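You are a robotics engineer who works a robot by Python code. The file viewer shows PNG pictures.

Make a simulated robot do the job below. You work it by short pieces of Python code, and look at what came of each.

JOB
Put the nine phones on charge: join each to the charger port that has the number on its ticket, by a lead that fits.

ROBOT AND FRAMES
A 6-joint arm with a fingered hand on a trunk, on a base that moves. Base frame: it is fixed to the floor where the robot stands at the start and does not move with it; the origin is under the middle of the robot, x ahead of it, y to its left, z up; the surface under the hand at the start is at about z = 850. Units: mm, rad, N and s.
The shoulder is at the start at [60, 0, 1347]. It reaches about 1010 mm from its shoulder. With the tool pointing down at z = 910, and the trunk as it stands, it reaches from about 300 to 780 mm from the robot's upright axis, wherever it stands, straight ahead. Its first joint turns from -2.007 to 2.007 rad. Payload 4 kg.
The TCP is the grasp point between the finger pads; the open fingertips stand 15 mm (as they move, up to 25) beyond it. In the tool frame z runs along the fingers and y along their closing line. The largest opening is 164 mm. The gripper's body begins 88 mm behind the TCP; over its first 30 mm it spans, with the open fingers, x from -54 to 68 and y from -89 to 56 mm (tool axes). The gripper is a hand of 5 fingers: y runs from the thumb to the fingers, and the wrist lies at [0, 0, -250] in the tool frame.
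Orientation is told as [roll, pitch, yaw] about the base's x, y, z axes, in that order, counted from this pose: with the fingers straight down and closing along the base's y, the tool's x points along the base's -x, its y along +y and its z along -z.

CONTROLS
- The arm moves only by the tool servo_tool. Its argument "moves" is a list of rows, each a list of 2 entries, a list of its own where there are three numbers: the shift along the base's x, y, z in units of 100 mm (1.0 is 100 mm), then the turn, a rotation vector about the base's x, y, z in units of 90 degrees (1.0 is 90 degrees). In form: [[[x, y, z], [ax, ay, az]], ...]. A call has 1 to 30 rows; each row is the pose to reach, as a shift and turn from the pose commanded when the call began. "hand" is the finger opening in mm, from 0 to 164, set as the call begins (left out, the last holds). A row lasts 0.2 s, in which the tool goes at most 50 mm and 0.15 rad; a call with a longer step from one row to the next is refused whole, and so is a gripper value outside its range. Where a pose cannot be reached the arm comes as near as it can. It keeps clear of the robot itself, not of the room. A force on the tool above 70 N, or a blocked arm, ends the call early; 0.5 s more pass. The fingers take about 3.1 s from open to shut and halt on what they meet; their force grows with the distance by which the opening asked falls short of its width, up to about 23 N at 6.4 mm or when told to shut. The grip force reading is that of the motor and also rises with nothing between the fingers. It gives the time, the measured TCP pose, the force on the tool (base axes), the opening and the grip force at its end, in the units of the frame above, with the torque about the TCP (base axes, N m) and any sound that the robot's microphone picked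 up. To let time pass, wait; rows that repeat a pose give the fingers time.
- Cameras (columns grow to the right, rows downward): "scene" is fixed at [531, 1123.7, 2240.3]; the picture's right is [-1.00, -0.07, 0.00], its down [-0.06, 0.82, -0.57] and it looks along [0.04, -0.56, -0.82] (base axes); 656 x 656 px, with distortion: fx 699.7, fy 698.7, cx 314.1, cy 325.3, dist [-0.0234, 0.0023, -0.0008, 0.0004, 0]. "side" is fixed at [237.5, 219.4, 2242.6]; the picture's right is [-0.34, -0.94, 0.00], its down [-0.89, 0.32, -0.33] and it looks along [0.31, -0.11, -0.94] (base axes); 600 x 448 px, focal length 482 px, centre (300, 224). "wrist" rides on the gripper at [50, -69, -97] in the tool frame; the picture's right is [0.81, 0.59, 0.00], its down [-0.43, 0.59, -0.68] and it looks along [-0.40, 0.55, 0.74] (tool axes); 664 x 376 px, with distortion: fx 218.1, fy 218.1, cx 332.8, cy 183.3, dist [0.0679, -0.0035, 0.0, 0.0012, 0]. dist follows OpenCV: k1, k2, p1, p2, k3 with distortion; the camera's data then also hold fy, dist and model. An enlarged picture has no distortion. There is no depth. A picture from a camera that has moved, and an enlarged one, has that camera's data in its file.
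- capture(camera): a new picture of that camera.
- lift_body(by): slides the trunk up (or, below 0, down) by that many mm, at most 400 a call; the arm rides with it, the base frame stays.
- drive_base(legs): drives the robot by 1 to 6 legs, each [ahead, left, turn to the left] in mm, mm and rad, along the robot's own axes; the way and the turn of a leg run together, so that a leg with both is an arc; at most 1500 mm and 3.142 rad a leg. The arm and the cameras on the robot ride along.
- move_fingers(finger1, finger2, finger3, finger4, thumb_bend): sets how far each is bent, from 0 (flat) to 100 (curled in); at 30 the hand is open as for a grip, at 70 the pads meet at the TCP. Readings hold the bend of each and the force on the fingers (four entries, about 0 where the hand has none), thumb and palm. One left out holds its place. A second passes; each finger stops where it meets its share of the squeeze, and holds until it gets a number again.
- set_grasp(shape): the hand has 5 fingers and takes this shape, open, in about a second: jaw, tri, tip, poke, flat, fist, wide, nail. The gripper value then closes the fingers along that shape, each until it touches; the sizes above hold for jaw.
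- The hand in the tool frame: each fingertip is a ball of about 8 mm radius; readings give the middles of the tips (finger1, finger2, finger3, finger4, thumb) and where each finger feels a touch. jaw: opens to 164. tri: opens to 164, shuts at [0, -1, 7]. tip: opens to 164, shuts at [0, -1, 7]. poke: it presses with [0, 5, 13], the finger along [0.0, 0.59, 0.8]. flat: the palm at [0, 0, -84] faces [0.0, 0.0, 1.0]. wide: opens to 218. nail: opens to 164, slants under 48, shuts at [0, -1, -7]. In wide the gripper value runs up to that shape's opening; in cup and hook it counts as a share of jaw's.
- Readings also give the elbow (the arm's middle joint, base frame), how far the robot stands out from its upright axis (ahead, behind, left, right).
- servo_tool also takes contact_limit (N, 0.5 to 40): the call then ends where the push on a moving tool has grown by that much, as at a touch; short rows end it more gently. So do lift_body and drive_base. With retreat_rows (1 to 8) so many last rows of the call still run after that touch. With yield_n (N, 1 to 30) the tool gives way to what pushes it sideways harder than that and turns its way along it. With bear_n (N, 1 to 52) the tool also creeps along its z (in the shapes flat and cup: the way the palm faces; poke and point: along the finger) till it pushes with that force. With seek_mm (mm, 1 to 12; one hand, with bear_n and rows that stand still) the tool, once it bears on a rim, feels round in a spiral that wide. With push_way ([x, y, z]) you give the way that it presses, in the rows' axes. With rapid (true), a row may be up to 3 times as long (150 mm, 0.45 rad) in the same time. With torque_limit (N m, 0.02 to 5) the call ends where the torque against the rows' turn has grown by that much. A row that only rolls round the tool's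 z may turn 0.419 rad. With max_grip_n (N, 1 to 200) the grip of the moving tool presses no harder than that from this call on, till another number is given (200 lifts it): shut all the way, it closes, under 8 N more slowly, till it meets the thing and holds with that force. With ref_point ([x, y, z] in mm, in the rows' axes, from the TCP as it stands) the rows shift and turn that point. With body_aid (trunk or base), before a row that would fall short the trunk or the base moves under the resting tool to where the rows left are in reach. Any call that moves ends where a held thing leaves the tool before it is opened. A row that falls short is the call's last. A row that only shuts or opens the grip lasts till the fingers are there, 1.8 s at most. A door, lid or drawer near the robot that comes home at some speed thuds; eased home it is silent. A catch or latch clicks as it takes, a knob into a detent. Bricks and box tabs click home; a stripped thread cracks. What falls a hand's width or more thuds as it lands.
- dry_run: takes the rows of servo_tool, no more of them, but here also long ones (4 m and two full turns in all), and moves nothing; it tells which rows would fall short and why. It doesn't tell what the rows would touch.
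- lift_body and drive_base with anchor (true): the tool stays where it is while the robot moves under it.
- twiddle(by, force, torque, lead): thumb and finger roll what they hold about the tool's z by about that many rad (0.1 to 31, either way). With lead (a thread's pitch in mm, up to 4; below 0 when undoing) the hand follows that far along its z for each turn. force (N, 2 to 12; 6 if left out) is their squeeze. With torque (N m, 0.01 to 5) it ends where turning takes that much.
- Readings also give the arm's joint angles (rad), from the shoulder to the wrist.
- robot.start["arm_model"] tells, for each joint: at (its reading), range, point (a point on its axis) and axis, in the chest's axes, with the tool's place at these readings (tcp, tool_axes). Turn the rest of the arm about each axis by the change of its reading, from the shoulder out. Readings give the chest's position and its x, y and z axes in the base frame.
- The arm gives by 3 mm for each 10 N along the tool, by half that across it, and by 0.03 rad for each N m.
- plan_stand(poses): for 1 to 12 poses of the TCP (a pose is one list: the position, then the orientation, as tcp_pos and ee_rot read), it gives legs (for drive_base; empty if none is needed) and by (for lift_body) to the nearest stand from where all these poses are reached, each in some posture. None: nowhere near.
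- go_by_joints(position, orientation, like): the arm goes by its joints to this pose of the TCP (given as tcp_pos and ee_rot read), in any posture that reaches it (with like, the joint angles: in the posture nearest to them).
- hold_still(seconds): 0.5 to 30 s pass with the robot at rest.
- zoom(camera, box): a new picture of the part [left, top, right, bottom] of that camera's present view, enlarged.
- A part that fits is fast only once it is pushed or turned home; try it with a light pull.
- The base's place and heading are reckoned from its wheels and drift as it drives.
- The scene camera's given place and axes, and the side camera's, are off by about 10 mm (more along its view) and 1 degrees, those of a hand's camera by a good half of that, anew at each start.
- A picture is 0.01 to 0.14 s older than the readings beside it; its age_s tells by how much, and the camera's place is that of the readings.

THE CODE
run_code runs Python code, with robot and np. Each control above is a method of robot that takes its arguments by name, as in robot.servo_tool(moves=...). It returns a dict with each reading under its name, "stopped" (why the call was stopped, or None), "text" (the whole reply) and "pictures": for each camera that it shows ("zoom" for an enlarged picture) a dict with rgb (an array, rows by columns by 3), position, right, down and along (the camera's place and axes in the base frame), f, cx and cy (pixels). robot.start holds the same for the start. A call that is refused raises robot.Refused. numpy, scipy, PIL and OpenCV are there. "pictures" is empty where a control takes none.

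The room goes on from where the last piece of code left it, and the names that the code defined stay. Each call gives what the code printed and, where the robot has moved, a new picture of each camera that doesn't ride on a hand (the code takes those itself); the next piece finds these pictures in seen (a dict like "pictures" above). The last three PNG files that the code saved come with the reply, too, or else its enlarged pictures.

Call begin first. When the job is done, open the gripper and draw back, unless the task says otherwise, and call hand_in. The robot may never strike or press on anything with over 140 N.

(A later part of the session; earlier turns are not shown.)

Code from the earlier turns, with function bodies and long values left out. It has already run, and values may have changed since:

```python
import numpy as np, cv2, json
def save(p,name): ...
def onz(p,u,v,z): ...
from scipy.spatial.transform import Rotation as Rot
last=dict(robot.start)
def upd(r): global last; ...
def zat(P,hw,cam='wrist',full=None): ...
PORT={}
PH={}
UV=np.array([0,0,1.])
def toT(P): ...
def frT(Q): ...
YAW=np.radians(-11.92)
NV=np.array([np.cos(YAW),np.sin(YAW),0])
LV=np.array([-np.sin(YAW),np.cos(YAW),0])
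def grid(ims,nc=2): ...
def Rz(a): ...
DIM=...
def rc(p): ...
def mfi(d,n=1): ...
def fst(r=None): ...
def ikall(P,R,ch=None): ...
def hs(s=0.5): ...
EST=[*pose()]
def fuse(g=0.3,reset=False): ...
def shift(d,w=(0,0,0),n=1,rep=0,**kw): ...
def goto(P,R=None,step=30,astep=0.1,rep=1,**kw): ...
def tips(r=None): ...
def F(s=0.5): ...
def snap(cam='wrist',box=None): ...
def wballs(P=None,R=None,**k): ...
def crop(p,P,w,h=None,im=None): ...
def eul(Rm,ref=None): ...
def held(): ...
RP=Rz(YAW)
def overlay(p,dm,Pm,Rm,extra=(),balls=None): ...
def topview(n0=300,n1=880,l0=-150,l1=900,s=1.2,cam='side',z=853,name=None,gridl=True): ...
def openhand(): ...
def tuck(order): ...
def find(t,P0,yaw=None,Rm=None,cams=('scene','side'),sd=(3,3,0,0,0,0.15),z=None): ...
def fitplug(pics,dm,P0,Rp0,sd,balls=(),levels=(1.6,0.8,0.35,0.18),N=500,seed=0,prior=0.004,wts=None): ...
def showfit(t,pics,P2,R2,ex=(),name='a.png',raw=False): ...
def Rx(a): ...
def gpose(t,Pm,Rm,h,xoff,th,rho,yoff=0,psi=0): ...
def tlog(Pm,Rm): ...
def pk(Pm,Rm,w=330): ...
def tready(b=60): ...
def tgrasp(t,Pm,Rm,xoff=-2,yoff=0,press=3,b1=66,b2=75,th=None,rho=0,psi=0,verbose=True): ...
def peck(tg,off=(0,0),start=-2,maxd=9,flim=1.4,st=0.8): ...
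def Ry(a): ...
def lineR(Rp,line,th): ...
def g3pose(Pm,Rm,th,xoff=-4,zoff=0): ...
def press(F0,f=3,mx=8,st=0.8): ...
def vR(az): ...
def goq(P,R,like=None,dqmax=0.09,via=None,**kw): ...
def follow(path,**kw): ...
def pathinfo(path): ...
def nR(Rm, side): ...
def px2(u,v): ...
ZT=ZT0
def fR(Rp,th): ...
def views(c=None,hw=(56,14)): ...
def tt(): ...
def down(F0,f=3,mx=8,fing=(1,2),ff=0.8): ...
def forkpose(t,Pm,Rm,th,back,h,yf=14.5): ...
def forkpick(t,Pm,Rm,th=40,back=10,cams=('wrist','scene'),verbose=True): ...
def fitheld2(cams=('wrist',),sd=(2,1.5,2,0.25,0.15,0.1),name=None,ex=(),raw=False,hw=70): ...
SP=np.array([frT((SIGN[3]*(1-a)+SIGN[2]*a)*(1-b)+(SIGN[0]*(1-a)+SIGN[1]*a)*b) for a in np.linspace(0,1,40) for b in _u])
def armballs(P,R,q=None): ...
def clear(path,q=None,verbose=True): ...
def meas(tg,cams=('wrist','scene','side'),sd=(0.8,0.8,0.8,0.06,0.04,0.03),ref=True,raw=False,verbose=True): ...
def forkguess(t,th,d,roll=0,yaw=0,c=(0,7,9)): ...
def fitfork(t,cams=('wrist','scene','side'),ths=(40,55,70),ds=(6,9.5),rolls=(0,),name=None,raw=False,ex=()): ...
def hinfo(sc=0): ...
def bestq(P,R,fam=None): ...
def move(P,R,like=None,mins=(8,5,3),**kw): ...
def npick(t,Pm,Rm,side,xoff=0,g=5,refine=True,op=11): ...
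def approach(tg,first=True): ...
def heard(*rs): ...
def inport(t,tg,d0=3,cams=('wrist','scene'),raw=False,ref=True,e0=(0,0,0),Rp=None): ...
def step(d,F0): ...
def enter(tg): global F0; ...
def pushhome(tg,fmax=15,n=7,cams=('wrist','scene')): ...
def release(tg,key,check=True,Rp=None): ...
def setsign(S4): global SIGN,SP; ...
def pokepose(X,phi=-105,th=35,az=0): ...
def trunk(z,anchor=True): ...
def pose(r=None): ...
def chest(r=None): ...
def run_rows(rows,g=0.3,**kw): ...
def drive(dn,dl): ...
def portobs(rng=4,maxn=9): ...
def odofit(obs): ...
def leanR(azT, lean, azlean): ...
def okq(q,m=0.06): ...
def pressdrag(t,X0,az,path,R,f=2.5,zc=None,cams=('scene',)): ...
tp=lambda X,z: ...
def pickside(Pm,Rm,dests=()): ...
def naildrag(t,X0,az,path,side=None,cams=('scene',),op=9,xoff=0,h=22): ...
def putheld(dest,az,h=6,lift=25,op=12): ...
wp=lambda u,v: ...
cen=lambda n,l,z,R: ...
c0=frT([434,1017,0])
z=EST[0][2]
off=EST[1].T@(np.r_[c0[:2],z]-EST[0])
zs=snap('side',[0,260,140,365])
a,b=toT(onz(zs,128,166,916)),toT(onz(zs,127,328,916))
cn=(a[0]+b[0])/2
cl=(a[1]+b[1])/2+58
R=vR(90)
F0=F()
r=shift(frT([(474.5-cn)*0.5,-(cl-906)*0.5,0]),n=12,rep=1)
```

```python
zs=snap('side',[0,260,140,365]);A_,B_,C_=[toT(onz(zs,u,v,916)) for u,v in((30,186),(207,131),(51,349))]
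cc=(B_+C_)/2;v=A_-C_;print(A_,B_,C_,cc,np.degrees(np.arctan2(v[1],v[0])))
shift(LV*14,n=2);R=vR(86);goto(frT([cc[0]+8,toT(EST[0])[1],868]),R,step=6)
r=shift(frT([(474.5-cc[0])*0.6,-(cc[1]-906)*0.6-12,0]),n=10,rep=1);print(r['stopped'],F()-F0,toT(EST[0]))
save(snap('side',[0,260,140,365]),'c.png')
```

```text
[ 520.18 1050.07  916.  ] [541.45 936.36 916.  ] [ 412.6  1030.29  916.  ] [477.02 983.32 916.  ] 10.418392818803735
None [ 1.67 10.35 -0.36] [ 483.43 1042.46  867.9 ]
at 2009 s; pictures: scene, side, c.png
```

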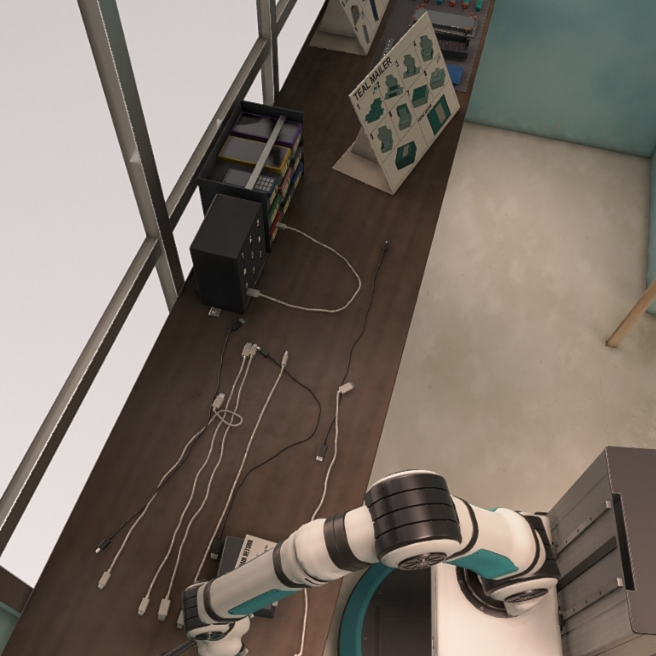

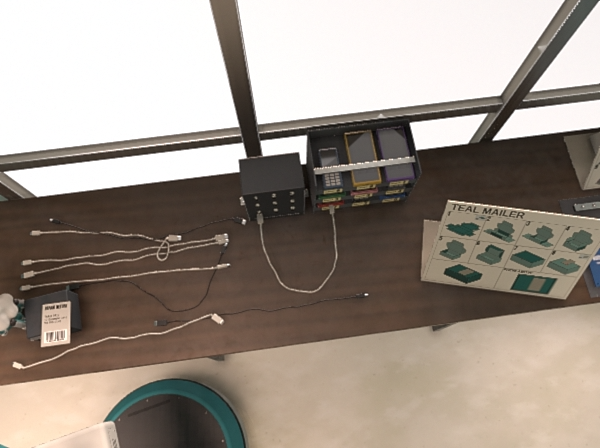

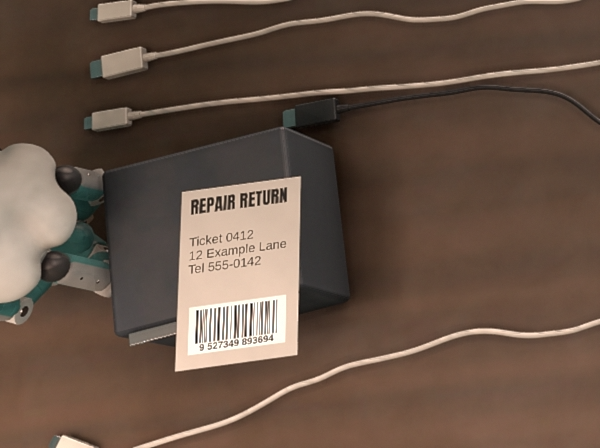

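```python
zs=snap('side',[0,260,140,365]);A_,B_,C_=[toT(onz(zs,u,v,916)) for u,v in((104,169),(282,127),(114,335))]
cc=(B_+C_)/2;v=A_-C_;print(cc,np.degrees(np.arctan2(v[1],v[0])))
shift(LV*10,n=2);goto(frT([cc[0]+8,toT(EST[0])[1],868]),vR(83),step=6)
r=shift(frT([(474.5-cc[0]),-(cc[1]-906)-10,0]),n=8,rep=1);print(r['stopped'],F()-F0)
shift(LV*25,n=3);shift([0,0,130],n=5);move(frT([400,760,1120]),vR(60))
zs=snap('scene',[150,476,330,656]);o=cv2.resize(robot.start['pictures']['scene']['rgb'][476:656,150:330],(656,656),interpolation=cv2.INTER_CUBIC)
save(np.hstack([zs['rgb'],o]),'a.png')
```

```text
[476.8  939.06 916.  ] 6.152291968313818
None [ 2.56 11.26  1.19]
at 2020 s; pictures: scene, side, a.png
```

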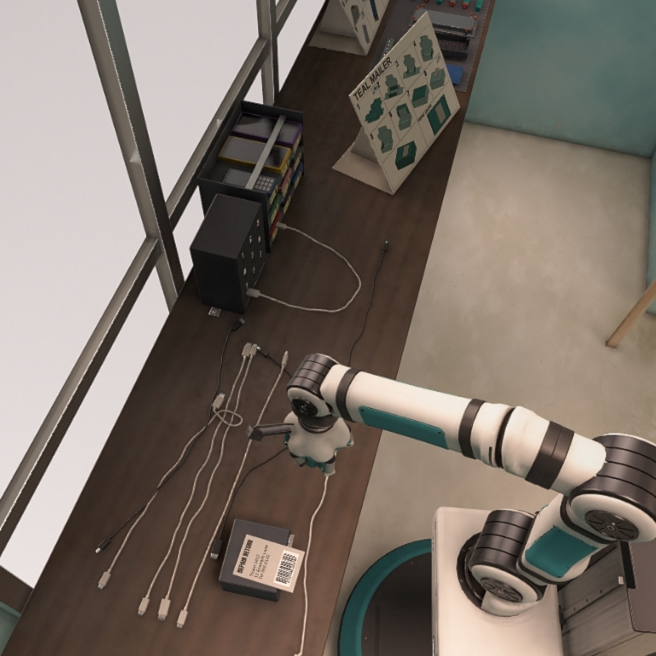

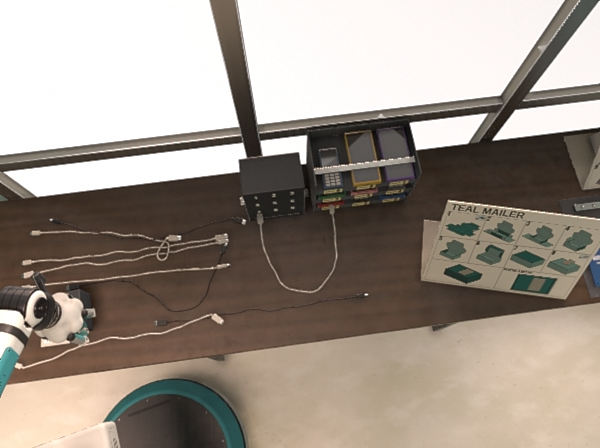

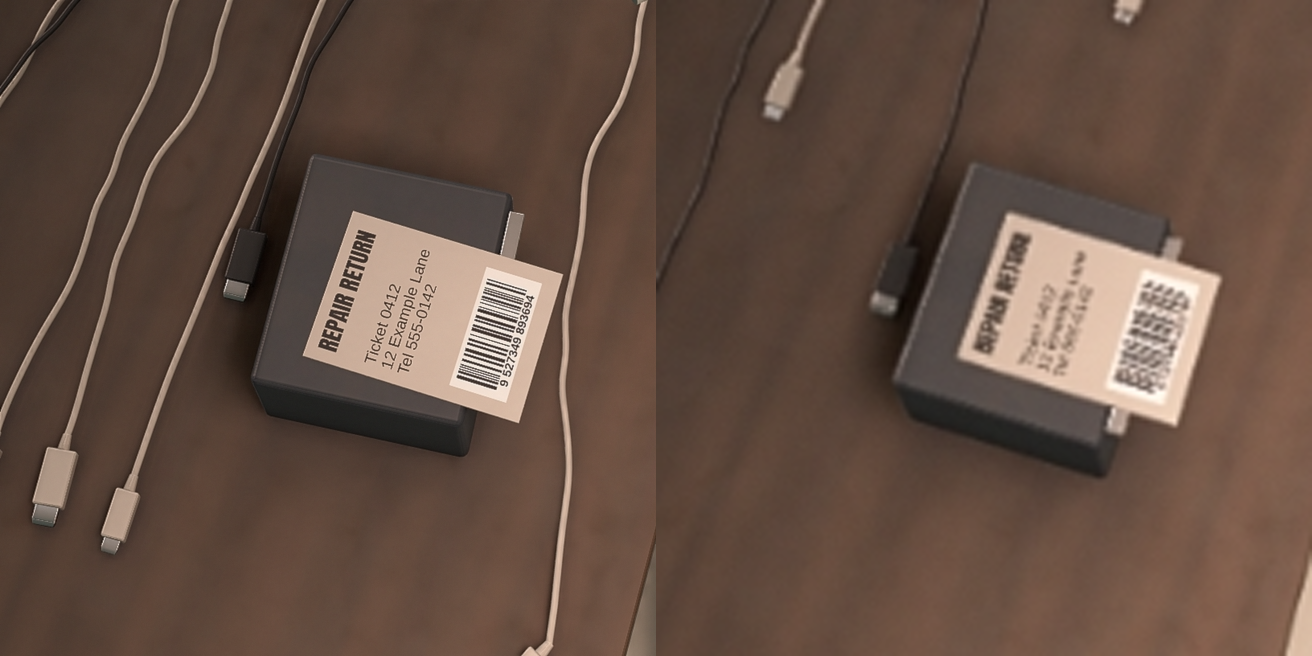

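```python
def boxd(T,lo,hi): return np.linalg.norm(np.maximum(np.maximum(np.array(lo)-T,T-np.array(hi)),0),axis=1)
def clear(path,q=None,verbose=True):
    m=[999,999,999]
    for P,R in path:
        ab,q=armballs(P,R,q);B=wballs(P,R)+ab;C=np.array([c for c,r in B]);rr=np.array([r for c,r in B]);T=np.array([toT(c) for c in C])
        m[0]=min(m[0],(np.linalg.norm(C[:,None]-SP[None],axis=2).min(1)-rr).min(),(boxd(T,(385,835,850),(535,965,920))-rr).min());m[1]=min(m[1],(T[:,2]-rr-850).min())
        m[2]=min(m[2],(boxd(T,(693.5,-132,850),(870,357,1063))-rr).min())
    if verbose: print('clear sign/table/faces',np.round(m),'q',q.round(2))
    return m
def cgoto(P,R=None,mins=(6,-12,2),**kw):
    R=EST[1] if R is None else R;w=Rot.from_matrix(R@EST[1].T).as_rotvec();n=int(max(2,np.linalg.norm(P-EST[0])/30,np.linalg.norm(w)/0.2))
    m=clear([(EST[0]+(P-EST[0])*k/n,Rot.from_rotvec(w*k/n).as_matrix()@EST[1]) for k in range(1,n+1)],verbose=False)
    if any(a<b for a,b in zip(m,mins)): print('clear',np.round(m));raise RuntimeError('too close')
    return goto(P,R,**kw)
upd(robot.set_grasp(shape='tri'));shift([0,0,0],rep=0,hand=20,max_grip_n=5)
drive(0,-290);trunk(1050)
move(frT([585,300,1000]),fR(RP@Rz(0.1),50),like=np.array([0.83,0.12,0,2.14,1.14,0.6,1.43]));hs(1);fuse(0.5)
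o=portobs(10)
if len(o)>=2: odofit(o)
move(frT([590,200,1000]),fR(RP,55));hs(1);fuse(0.5);o=portobs(8);odofit(o);obs=portobs()
move(frT([590,40,990]),fR(RP,55));hs(1);fuse(0.5);obs+=portobs();odofit(obs);print(last['robot x, y, heading'])
topview(290,820,0,1000,s=1.2,cam='scene',name='b.png')
```

```text
None [103.3, 527.1, 0.016] [ 397.28  483.5  1120.6 ] []
3 odo [-0.82 -0.22 -0.12] 1.2 mrad rms 0.02
5 odo [-0.1   0.28 -0.03] 0.9 mrad rms 0.02
15 odo [-0.33 -1.76  0.74] 1.3 mrad rms 0.49
[103.2, 526.8, 0.016]
at 2039 s; pictures: scene, side, b.png
```

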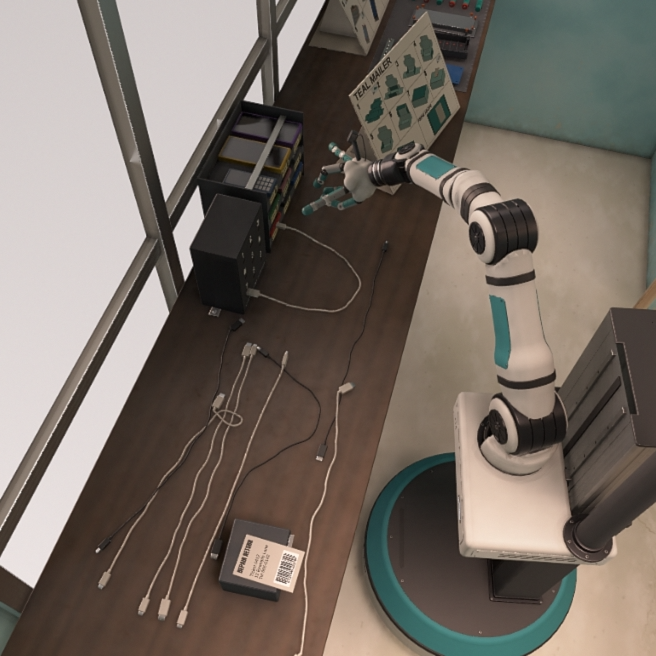

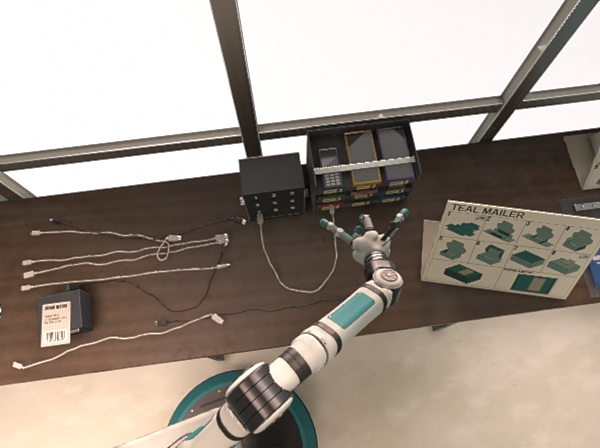

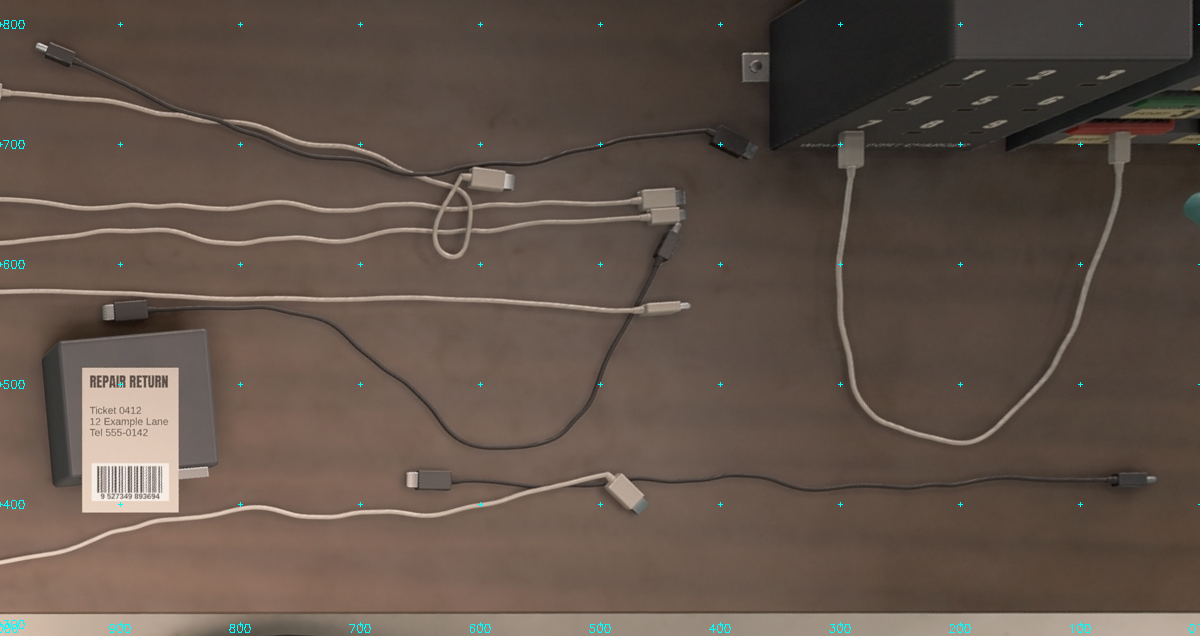

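```python
t='B';Pm,Rm,ims=find(t,frT([421,58,854]),yaw=YAW-np.radians(90),cams=('scene',))
P,R=forkpose(t,Pm,Rm,36,10,90);S_=ikall(P,R);print([np.round(q,2).tolist() for q in S_],last['joint angles'])
move(frT([480,80,960]),fR(RP,40));print(last['joint angles'])
q=max(S_,key=lambda q:q[4]+q[6]);pa=goq(P,R,like=q,plan=True,dqmax=0.06);pathinfo(pa);clear(pa[::3])
for i in range(0,len(pa),6):
    follow(pa[i:i+6]);print(np.round(last['joint angles'],2)[4:],np.linalg.norm(pose()[0]-EST[0]).round(1))
save(ims[0],'a.png')
```

```text
find B [419.24  60.4  854.5 ] [  0.    0.  -88.9] 0.4
[[0.94, 0.32, 0.0, 1.91, -0.83, 0.63, -1.69], [0.94, 0.32, 0.0, 1.91, 2.31, -0.63, 1.45]] [1.206, 0.644, 0.0, 1.466, 1.206, 0.815, 1.363]
[1.265, 0.447, 0.0, 1.733, 0.901, 0.791, 1.497]
24 n 419.0 529.0 l 3.0 74.0 z 954.0 1007.0
clear sign/table/faces [74. 92. 78.] q [ 0.97  0.33  0.    1.89  2.19 -0.51  1.46]
[1.25 0.43 1.48] 0.5
[1.57 0.09 1.51] 0.9
[ 1.96 -0.27  1.46] 0.8
[ 2.3  -0.62  1.46] 1.8
at 2047 s; pictures: scene, side, a.png
```

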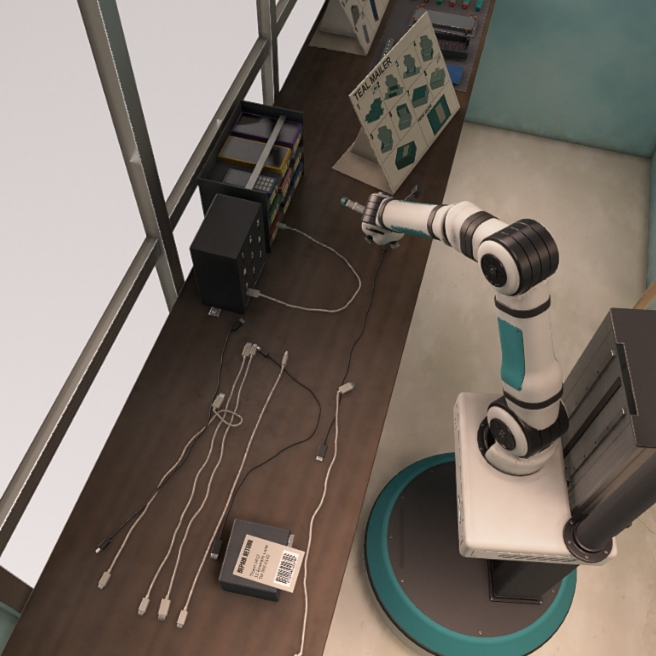

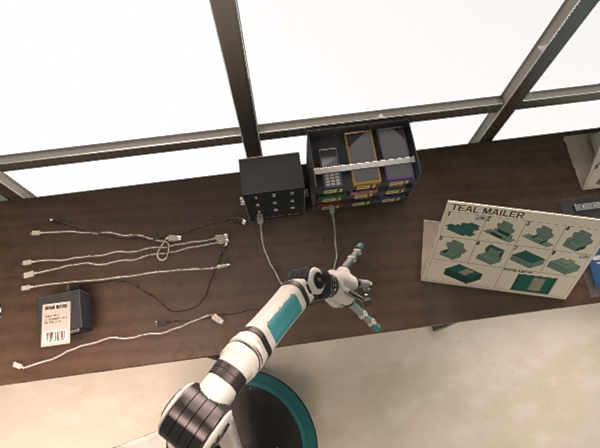

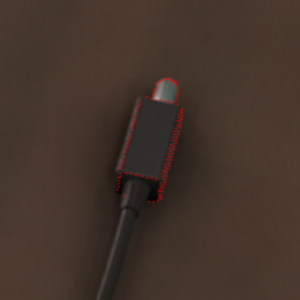

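```python
P,R=forkpose(t,Pm,Rm,36,10,30);cgoto(P,R);hs()
Pm,Rm,ims=find(t,Pm,Rm=Rm,cams=('wrist','scene'),sd=(2,2,0,0,0,0.05));z=zat(Pm,50);raw=crop(z,Pm,376);ov=crop(z,Pm,376,im=overlay(z,DIM[t],Pm,Rm))
Pm,Rm=forkpick(t,Pm,Rm,th=36,cams=('wrist',))
shift([0,0,40],n=4,rep=1);hs();tt()
save(np.hstack([cv2.resize(raw,(330,330)),cv2.resize(ov,(330,330))]+views(EST[0]+EST[1]@[0,-5,20],hw=(70,20))[:1]),'a.png')
```

```text
find B [420.02  58.19 854.5 ] [  0.    0.  -89.7] 0.37
find B [420.12  58.92 854.5 ] [  0.    0.  -88.6] 0.39
b [66.0, 66.0, 65.0] f [1.4, 2.5, 0.0] tips [[-20.8, -9.8, 4.0], [-20.2, 9.9, 3.4], [3.7, -0.1, 22.5]] touch [[-23.9, -10.2, -4.4], [-23.8, 10.4, -5.3], None] F [ 0.6 -0.9  3.2]
b [67.0, 67.0, 66.0] f [3.2, 2.7, 0.0] tips [[-20.3, -9.1, 4.2], [-19.8, 9.0, 4.4], [2.1, -0.7, 19.2]] touch [[-22.2, -7.9, -3.6], [-22.7, 7.3, -3.3], None] F [ 0.8 -0.7  5.4]
b [67.0, 67.0, 68.0] f [2.4, 2.4, 0.0] tips [[-18.8, -7.8, 2.8], [-18.4, 7.5, 3.1], [2.1, 0.6, 16.8]] touch [[-20.8, -6.4, -3.0], [-21.6, 6.3, -4.0], None] F [ 1.3 -0.2  3.4]
b [70.0, 70.0, 68.0] f [2.5, 3.5, 0.0] tips [[-16.1, -8.1, 4.0], [-15.4, 7.1, 4.1], [-4.8, -0.4, 12.3]] touch [[-15.1, -4.7, 0.8], [-16.3, 5.5, -0.8], None] F [-0.5  0.7  2.5]
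[[94.0, -29.8, 4.0], [7.0, 6.3, 5.2], [-6.7, 7.3, 4.8], [-92.4, -30.3, 3.1], [0.2, -7.7, 4.8]] [23.0, 70.0, 70.0, 24.0, 68.0] [0.0, 1.6, 1.6, 0.0, 0.0, 0.1] 
   touch [None, [2.0, 7.2, 11.0], [-1.4, 7.1, 11.2], None, None]
at 2067 s; pictures: scene, side, a.png
```

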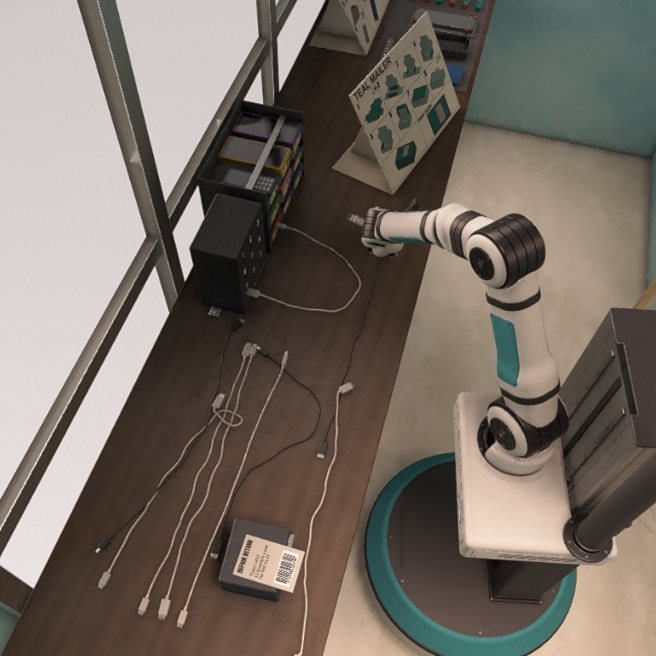

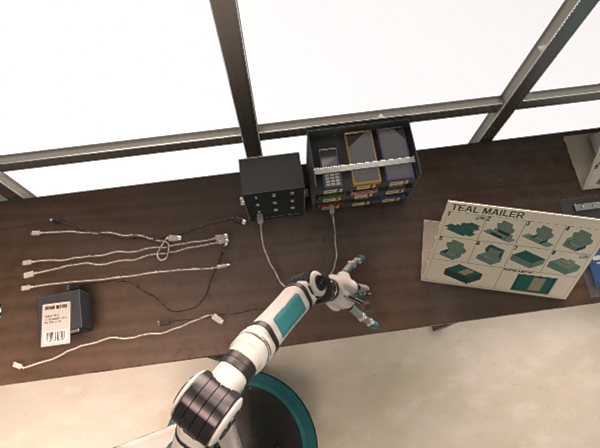

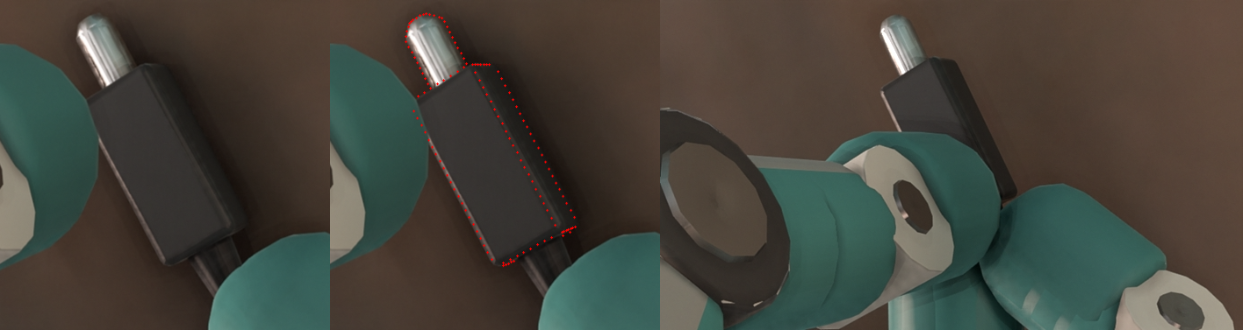

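```python
Xi=frT([775,953,854]);pi_=[zat(Xi,18,'scene'),zat(Xi,18,'side')]
Pi,Ri,_=find('B',Xi,yaw=YAW+np.radians(65),cams=('scene','side'),sd=(3,3,0,0,0,0.2))
def scoreB(dm):
    s=0
    for pics,P0,R0 in(([z],Pm,Rm),(pi_,Pi,Ri)):
        P0=P0.copy();P0[2]=ZT+dm['H']/2;s+=fitplug(pics,dm,P0,R0,(0.8,0.8,0.0,0,0,0.02),levels=(0.4,0.25,0.18),N=120,prior=0.0005)[2]
    return s
dm=dict(DIM['B']);best=scoreB(dm);print(best)
for it in range(2):
    for k,vals in(('W',(10,10.5,11,11.5,12)),('H',(7,7.5,8,8.5,9)),('w',(4,4.5,5,5.5)),('l',(8,8.5,9,9.5,10)),('L',(22,23,24,25)),('c',(0.6,1,1.4))):
        for v in vals:
            d2=dict(dm);d2[k]=v
            if k=='w': d2['h']=v
            s=scoreB(d2)
            if s>best+0.003: best,dm=s,d2
    print(dm,best)
P2,R2,_,_=fitplug([z],dm,np.r_[Pm[:2],ZT+dm['H']/2],Rm,(0.8,0.8,0,0,0,0.02),levels=(0.4,0.25,0.18),N=200)
P3,R3,_,_=fitplug(pi_,dm,np.r_[Pi[:2],ZT+dm['H']/2],Ri,(0.8,0.8,0,0,0,0.02),levels=(0.4,0.25,0.18),N=200)
save(np.hstack([crop(z,P2,376,im=overlay(z,dm,P2,R2))]+[crop(p,P3,376,im=overlay(p,dm,P3,R3)) for p in pi_]),'a.png')
```

```text
find B [773.06 951.05 854.5 ] [ 0.   0.  66.6] 0.46
0.7814597387867341
{'L': 24, 'W': 10.5, 'H': 9, 'l': 9, 'w': 5, 'h': 5, 'c': 1} 0.8490265601174476
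{'L': 24, 'W': 10.5, 'H': 9, 'l': 9, 'w': 4, 'h': 4, 'c': 0.6} 0.8638838731764662
at 2067 s; pictures: a.png
```

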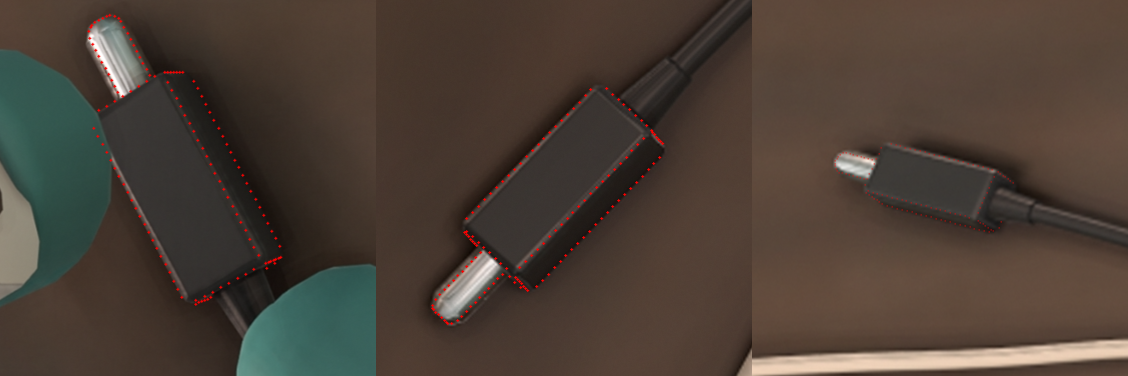

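```python
import inspect
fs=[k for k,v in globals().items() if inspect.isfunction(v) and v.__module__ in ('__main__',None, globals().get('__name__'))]
print(fs)
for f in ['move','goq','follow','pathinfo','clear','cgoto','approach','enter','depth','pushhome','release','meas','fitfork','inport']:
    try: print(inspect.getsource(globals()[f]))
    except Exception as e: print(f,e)
from PIL import Image
Image.fromarray(robot.capture(camera='wrist')['pictures']['wrist']['rgb']).save('w.png')
```

```text
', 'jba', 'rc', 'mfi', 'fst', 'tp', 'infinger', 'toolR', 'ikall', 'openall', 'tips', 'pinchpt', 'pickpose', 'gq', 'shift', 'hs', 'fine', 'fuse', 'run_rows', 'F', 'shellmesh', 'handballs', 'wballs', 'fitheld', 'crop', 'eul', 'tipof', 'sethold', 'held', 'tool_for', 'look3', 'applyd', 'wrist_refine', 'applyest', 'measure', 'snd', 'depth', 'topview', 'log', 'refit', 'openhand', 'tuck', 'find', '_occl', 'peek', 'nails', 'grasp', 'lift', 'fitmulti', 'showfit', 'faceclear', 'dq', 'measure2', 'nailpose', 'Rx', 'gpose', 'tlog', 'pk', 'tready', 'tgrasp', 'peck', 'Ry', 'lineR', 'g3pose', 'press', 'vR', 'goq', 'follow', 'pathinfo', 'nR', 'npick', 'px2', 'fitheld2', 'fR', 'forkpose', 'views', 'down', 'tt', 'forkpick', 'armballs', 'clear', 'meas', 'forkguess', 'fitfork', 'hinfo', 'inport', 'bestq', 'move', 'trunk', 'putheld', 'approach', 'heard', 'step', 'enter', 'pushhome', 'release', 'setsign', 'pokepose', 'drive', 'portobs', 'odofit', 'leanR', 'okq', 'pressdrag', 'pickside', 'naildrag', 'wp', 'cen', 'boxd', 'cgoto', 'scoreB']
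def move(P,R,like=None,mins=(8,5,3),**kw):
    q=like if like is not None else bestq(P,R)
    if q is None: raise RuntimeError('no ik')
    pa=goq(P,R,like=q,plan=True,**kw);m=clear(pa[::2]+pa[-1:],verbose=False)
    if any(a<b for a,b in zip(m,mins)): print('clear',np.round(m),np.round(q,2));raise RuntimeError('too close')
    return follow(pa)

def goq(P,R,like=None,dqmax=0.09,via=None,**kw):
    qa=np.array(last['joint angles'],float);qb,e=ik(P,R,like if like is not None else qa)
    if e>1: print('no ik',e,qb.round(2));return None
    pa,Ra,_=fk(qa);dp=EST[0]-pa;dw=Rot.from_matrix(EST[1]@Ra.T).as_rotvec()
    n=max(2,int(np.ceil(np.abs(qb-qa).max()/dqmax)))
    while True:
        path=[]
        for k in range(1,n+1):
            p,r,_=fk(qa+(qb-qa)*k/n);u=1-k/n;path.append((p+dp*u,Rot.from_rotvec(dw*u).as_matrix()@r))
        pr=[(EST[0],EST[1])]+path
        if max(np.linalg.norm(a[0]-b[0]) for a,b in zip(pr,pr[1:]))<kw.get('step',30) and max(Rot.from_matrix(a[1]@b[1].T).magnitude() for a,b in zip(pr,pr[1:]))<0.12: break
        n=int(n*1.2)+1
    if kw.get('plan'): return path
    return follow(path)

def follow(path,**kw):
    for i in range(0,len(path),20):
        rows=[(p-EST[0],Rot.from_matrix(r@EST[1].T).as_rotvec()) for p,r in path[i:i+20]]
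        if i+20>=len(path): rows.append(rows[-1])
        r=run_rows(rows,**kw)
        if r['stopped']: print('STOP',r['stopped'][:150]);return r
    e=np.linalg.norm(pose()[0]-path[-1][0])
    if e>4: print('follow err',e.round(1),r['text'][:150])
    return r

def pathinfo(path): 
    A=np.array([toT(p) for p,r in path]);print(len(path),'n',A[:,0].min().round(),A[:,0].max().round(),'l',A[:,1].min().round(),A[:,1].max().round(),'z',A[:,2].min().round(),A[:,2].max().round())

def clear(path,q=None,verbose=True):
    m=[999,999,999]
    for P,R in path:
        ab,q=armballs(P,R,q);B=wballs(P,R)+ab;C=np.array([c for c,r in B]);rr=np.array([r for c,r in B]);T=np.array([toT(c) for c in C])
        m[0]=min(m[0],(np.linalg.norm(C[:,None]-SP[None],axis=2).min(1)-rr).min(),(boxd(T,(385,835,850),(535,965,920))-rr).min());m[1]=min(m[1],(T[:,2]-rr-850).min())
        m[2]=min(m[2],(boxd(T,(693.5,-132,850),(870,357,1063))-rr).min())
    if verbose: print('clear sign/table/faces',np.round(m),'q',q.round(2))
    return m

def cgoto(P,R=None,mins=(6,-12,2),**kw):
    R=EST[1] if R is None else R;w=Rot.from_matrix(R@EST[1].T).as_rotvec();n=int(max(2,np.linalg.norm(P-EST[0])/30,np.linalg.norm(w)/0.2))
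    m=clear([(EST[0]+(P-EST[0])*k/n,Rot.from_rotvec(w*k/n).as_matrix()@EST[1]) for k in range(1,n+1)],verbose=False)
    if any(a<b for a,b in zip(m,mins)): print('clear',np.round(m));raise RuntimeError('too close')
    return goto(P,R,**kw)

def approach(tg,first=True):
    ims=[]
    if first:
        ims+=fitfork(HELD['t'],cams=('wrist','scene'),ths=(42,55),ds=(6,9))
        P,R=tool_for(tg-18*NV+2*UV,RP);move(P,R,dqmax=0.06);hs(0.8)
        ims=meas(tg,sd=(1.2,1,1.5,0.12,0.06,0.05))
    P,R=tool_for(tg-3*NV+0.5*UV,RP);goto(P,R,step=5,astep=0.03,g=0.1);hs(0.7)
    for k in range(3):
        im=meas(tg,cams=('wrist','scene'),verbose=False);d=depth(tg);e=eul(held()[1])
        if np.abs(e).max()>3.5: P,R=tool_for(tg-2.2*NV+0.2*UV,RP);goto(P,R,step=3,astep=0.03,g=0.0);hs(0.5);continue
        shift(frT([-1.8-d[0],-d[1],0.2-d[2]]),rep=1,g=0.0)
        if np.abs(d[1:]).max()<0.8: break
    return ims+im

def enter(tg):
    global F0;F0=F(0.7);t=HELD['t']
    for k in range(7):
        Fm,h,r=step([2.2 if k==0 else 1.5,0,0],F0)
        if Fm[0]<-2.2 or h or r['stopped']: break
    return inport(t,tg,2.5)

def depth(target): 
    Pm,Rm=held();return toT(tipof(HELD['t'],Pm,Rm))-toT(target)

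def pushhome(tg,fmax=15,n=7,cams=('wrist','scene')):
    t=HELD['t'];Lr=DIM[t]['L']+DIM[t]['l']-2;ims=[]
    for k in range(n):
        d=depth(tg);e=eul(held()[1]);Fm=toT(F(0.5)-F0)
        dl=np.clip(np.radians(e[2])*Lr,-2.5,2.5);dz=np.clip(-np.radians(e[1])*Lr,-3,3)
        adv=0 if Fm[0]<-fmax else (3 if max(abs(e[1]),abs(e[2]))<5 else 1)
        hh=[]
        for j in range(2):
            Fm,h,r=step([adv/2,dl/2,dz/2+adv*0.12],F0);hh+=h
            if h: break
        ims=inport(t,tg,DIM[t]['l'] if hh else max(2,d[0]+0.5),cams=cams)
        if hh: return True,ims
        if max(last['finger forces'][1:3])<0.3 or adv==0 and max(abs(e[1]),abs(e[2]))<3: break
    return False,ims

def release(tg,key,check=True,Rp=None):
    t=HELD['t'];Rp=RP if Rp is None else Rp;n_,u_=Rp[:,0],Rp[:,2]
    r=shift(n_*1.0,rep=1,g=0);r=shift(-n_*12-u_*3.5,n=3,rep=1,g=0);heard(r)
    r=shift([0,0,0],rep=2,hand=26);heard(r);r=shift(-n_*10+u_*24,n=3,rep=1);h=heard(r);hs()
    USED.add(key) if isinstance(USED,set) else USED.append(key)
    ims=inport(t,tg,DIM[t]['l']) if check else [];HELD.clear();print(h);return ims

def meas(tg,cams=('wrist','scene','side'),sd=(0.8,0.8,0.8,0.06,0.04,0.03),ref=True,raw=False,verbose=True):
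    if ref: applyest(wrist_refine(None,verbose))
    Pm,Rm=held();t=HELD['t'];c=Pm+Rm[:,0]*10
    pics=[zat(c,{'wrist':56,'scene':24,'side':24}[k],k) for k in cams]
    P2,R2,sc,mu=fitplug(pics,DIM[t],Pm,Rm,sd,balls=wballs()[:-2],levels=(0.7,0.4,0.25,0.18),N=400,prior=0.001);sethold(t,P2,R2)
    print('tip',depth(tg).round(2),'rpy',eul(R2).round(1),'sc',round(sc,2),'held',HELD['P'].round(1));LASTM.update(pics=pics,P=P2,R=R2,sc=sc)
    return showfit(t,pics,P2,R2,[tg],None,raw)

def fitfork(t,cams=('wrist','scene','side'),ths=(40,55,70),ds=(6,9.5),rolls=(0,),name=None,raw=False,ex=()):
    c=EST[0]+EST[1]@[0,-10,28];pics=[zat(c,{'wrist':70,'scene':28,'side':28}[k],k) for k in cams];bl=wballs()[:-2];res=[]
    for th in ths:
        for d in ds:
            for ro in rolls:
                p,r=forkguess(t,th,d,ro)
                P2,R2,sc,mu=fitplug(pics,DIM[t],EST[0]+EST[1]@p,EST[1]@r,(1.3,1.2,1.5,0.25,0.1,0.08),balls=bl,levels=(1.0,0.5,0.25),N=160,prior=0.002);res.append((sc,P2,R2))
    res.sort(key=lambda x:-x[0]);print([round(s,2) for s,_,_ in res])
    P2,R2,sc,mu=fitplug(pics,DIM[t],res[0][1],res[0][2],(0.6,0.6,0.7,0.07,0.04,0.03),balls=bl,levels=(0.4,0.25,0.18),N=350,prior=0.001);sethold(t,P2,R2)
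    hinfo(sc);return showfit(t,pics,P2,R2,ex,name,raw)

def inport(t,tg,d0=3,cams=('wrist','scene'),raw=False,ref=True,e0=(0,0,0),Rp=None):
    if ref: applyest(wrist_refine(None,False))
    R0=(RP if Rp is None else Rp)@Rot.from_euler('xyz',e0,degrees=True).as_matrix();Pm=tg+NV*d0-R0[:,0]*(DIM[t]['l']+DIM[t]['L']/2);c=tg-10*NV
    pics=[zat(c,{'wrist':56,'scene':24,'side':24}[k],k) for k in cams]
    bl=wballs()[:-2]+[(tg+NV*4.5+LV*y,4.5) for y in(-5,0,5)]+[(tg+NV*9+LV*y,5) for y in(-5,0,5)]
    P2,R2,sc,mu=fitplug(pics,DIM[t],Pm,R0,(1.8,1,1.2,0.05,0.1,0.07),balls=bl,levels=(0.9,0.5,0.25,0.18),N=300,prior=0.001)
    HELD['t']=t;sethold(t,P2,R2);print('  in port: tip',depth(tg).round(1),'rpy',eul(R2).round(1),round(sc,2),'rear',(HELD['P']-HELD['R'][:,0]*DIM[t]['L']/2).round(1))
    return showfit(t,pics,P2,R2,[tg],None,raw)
at 2067 s; pictures: w.png
```

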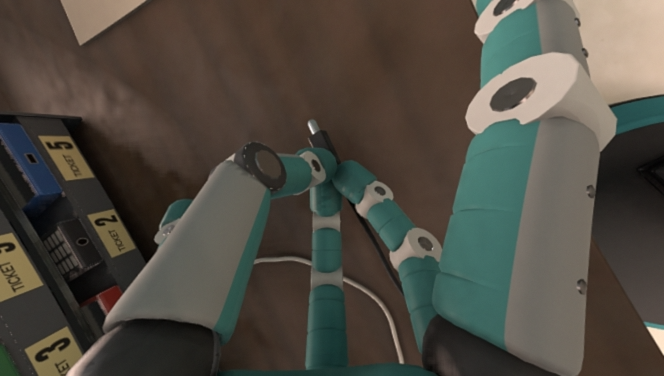

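```python
print(DIM); print({k:toT(v).round(1) for k,v in PH.items()}); print({k:toT(v).round(1) for k,v in PORT.items()})
Image.fromarray(robot.capture(camera='scene')['pictures']['scene']['rgb']).save('w.png')
```

```text
{'A': {'L': 28, 'W': 16, 'H': 8, 'l': 9.2, 'w': 12, 'h': 4.5, 'c': 1.4}, 'C': {'L': 24, 'W': 12.5, 'H': 7, 'l': 7, 'w': 8.3, 'h': 2.6, 'c': 0.9}, 'B': {'L': 24, 'W': 10, 'H': 9, 'l': 9, 'w': 5.5, 'h': 5.5, 'c': 1.4}}
{6: array([ 693.6,  107.6, 1031.9]), 8: array([ 693.7,   13.7, 1031.9]), 1: array([ 693.7,  -80.2, 1031.8]), 3: array([693.6, 107.7, 966.9]), 9: array([693.7,  13.8, 966.8]), 4: array([693.7, -80.1, 966.7]), 7: array([693.6, 107.8, 901.9]), 2: array([693.7,  13.9, 901.8]), 5: array([693.7, -80. , 901.8])}
{1: array([ 693.4,  323.6, 1014.6]), 2: array([ 693.5,  273.6, 1014.6]), 3: array([ 693.5,  223.6, 1014.5]), 4: array([693.4, 323.7, 958.6]), 5: array([693.5, 273.6, 958.6]), 6: array([693.5, 223.6, 958.5]), 7: array([693.4, 323.7, 902.6]), 8: array([693.5, 273.7, 902.5]), 9: array([693.6, 223.7, 902.5])}
at 2067 s; pictures: w.png
```

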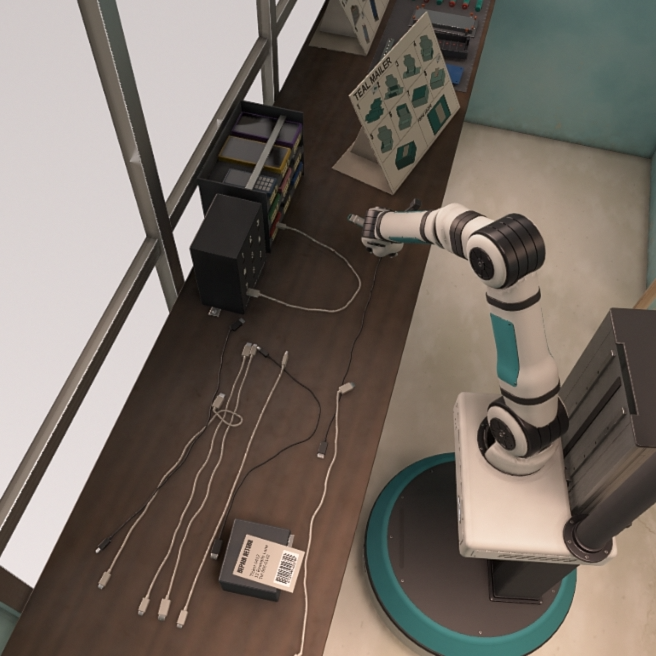

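```python
print(np.round(last['joint angles'],2), last['chest position'], toT(EST[0]))
DIM['B'].update(W=10.5,w=5.2,h=5.2,c=0.8)
for X in ([520,40,950],[570,14,940]):
    P=frT(X);R=fR(RP,46)
    for q in ikall(P,R):
        pa=goq(P,R,like=q,plan=True);print(X,q.round(2));pathinfo(pa);clear(pa[::2]+pa[-1:])
for tg in (PH[2],):
    P=tg-40*NV+15*UV
    print([q.round(2) for q in ikall(P,fR(RP,48))])
save(views()[0],'w.png')
```

```text
[ 0.95  0.4   0.    1.93  2.19 -0.56  1.59] [99.3, 529.7, 1052.0] [419.11  72.69 906.6 ]
[520, 40, 950] [ 1.27  0.6   0.    1.57 -2.1  -0.81 -1.74]
70 n 416.0 600.0 l -80.0 63.0 z 912.0 1121.0
clear sign/table/faces [77. 44. 65.] q [ 1.27  0.6   0.    1.57 -2.1  -0.81 -1.74]
[520, 40, 950] [1.27 0.6  0.   1.57 1.04 0.81 1.4 ]
16 n 437.0 550.0 l -2.0 54.0 z 914.0 966.0
clear sign/table/faces [46. 47. 68.] q [1.27 0.6  0.   1.57 1.04 0.81 1.4 ]
[570, 14, 940] [ 1.22  0.74  0.    1.36 -2.15 -0.81 -1.63]
59 n 419.0 645.0 l -87.0 61.0 z 913.0 1126.0
clear sign/table/faces [46. 45. 23.] q [ 1.22  0.74  0.    1.36 -2.15 -0.81 -1.63]
[570, 14, 940] [1.22 0.74 0.   1.36 0.99 0.81 1.51]
20 n 438.0 594.0 l -15.0 56.0 z 913.0 967.0
clear sign/table/faces [38. 46. 31.] q [1.22 0.74 0.   1.36 0.99 0.81 1.51]
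[array([ 1.12,  0.92,  0.  ,  1.14, -2.15, -0.77, -1.53]), array([1.12, 0.92, 0.  , 1.14, 0.99, 0.77, 1.61])]
at 2067 s; pictures: w.png
```

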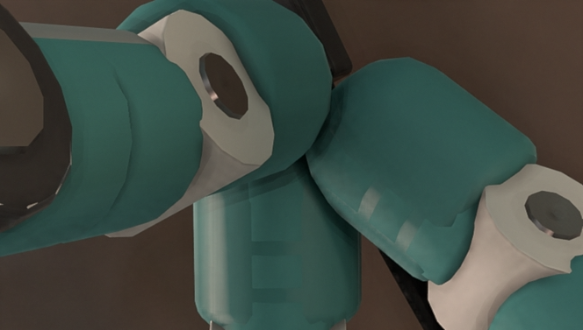

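```python
r=move(frT([540,30,945]),fR(RP,46),like=np.array([1.27,0.6,0,1.57,1.04,0.81,1.4]));hs(0.8);tt()
ims=fitfork('B',cams=('wrist','scene','side'),ths=(42,55),ds=(6,9))
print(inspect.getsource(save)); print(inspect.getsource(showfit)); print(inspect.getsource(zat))
save(ims,'w.png')
```

```text
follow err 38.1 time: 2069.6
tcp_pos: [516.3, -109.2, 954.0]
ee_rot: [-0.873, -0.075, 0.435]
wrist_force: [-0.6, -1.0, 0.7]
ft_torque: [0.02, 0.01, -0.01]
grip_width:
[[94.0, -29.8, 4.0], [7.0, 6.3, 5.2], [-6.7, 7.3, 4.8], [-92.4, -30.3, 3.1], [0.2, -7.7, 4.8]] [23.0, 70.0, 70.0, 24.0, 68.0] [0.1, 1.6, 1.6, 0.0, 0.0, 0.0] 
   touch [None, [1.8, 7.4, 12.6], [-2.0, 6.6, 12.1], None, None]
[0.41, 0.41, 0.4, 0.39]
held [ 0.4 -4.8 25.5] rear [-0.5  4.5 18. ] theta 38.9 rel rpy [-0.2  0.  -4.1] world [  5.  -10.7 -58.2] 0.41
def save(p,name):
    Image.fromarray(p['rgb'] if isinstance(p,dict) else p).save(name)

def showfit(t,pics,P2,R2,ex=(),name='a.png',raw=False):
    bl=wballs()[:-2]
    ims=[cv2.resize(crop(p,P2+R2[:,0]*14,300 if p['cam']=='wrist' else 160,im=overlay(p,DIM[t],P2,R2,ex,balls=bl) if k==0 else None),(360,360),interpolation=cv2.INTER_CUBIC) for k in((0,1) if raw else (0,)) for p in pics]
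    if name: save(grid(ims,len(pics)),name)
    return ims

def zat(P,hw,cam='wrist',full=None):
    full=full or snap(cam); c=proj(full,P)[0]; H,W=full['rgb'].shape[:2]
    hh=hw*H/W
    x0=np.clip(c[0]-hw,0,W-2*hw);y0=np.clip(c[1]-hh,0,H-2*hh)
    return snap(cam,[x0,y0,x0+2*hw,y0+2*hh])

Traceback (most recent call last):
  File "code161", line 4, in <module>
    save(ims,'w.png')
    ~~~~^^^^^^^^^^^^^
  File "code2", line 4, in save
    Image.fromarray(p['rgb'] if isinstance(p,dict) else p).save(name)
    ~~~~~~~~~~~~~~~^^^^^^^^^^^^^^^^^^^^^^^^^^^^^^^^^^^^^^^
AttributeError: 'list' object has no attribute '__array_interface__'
at 2070 s; pictures: scene, side, 3153_zoom.png, 3155_zoom.png, 3157_zoom.png
```

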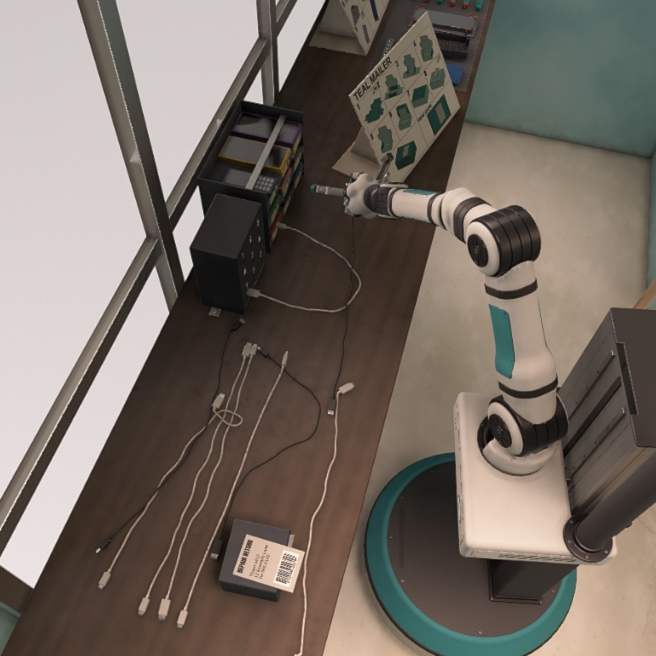

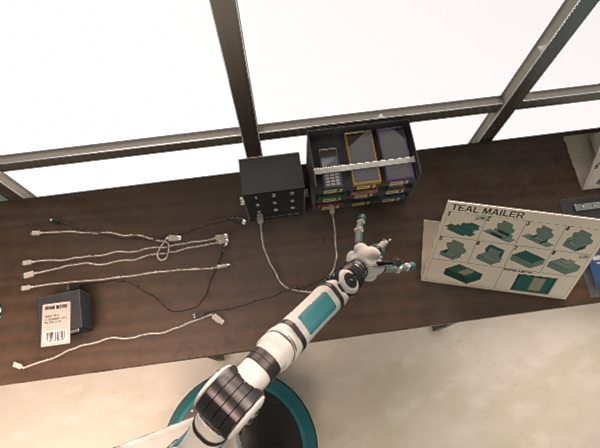

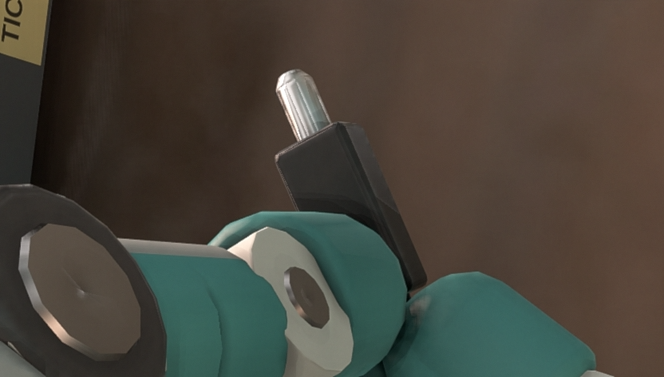

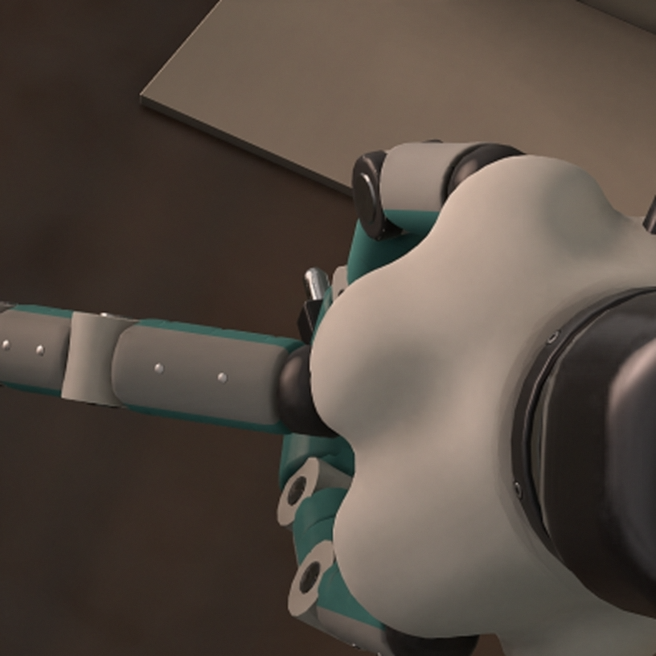

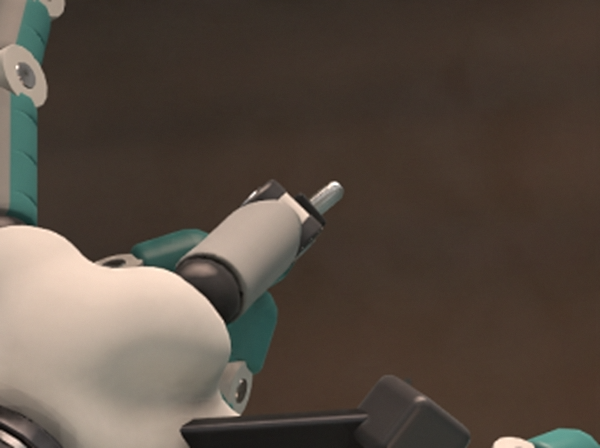

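```python
print(last['text'][:1500]); print(np.round(last['joint angles'],2), toT(EST[0]), eul(held()[1]))
save(grid(ims,3),'w.png')
```

```text
time: 2070.4
tcp_pos: [516.2, -109.1, 953.9]
ee_rot: [-0.871, -0.076, 0.432]
wrist_force: [0.5, 0.6, -0.4]
mean force: [0.19, 0.09, 0.04]
ft_torque: [0.01, 0.01, 0.0]
grip_width: 9.3
finger_force: 5.1
shape: tri
bend: [23.0, 70.0, 70.0, 24.0, 68.0]
finger forces: [0.1, 1.6, 1.6, 0.0, 0.0, 0.0]
fingertips: [[94.0, -29.8, 4.0], [7.0, 6.3, 5.2], [-6.7, 7.3, 4.8], [-92.4, -30.3, 3.1], [0.2, -7.7, 4.8]]
touch: [-, [1.8, 7.4, 12.6], [-2.0, 6.6, 12.1], -, -]
joint angles: [1.07, 0.501, 0.0, 1.761, 1.881, -0.016, 1.37]
elbow: [260.7, 354.5, 1342.3]
trunk travel left (down, up): [-579.0, 411.0]
robot x, y, heading: [103.2, 526.8, 0.016]
stands out: [513.0, 327.0, 308.0, 716.0]
chest position: [99.3, 529.4, 1052.0]
chest axes: [[0.9999, 0.0148, -0.0007], [-0.0148, 0.9999, 0.001], [0.0007, -0.001, 1.0]]
[ 1.07  0.5   0.    1.76  1.88 -0.02  1.37] [527.62  -4.86 954.18] [  5.01 -10.73 -58.22]
at 2070 s; pictures: w.png
```

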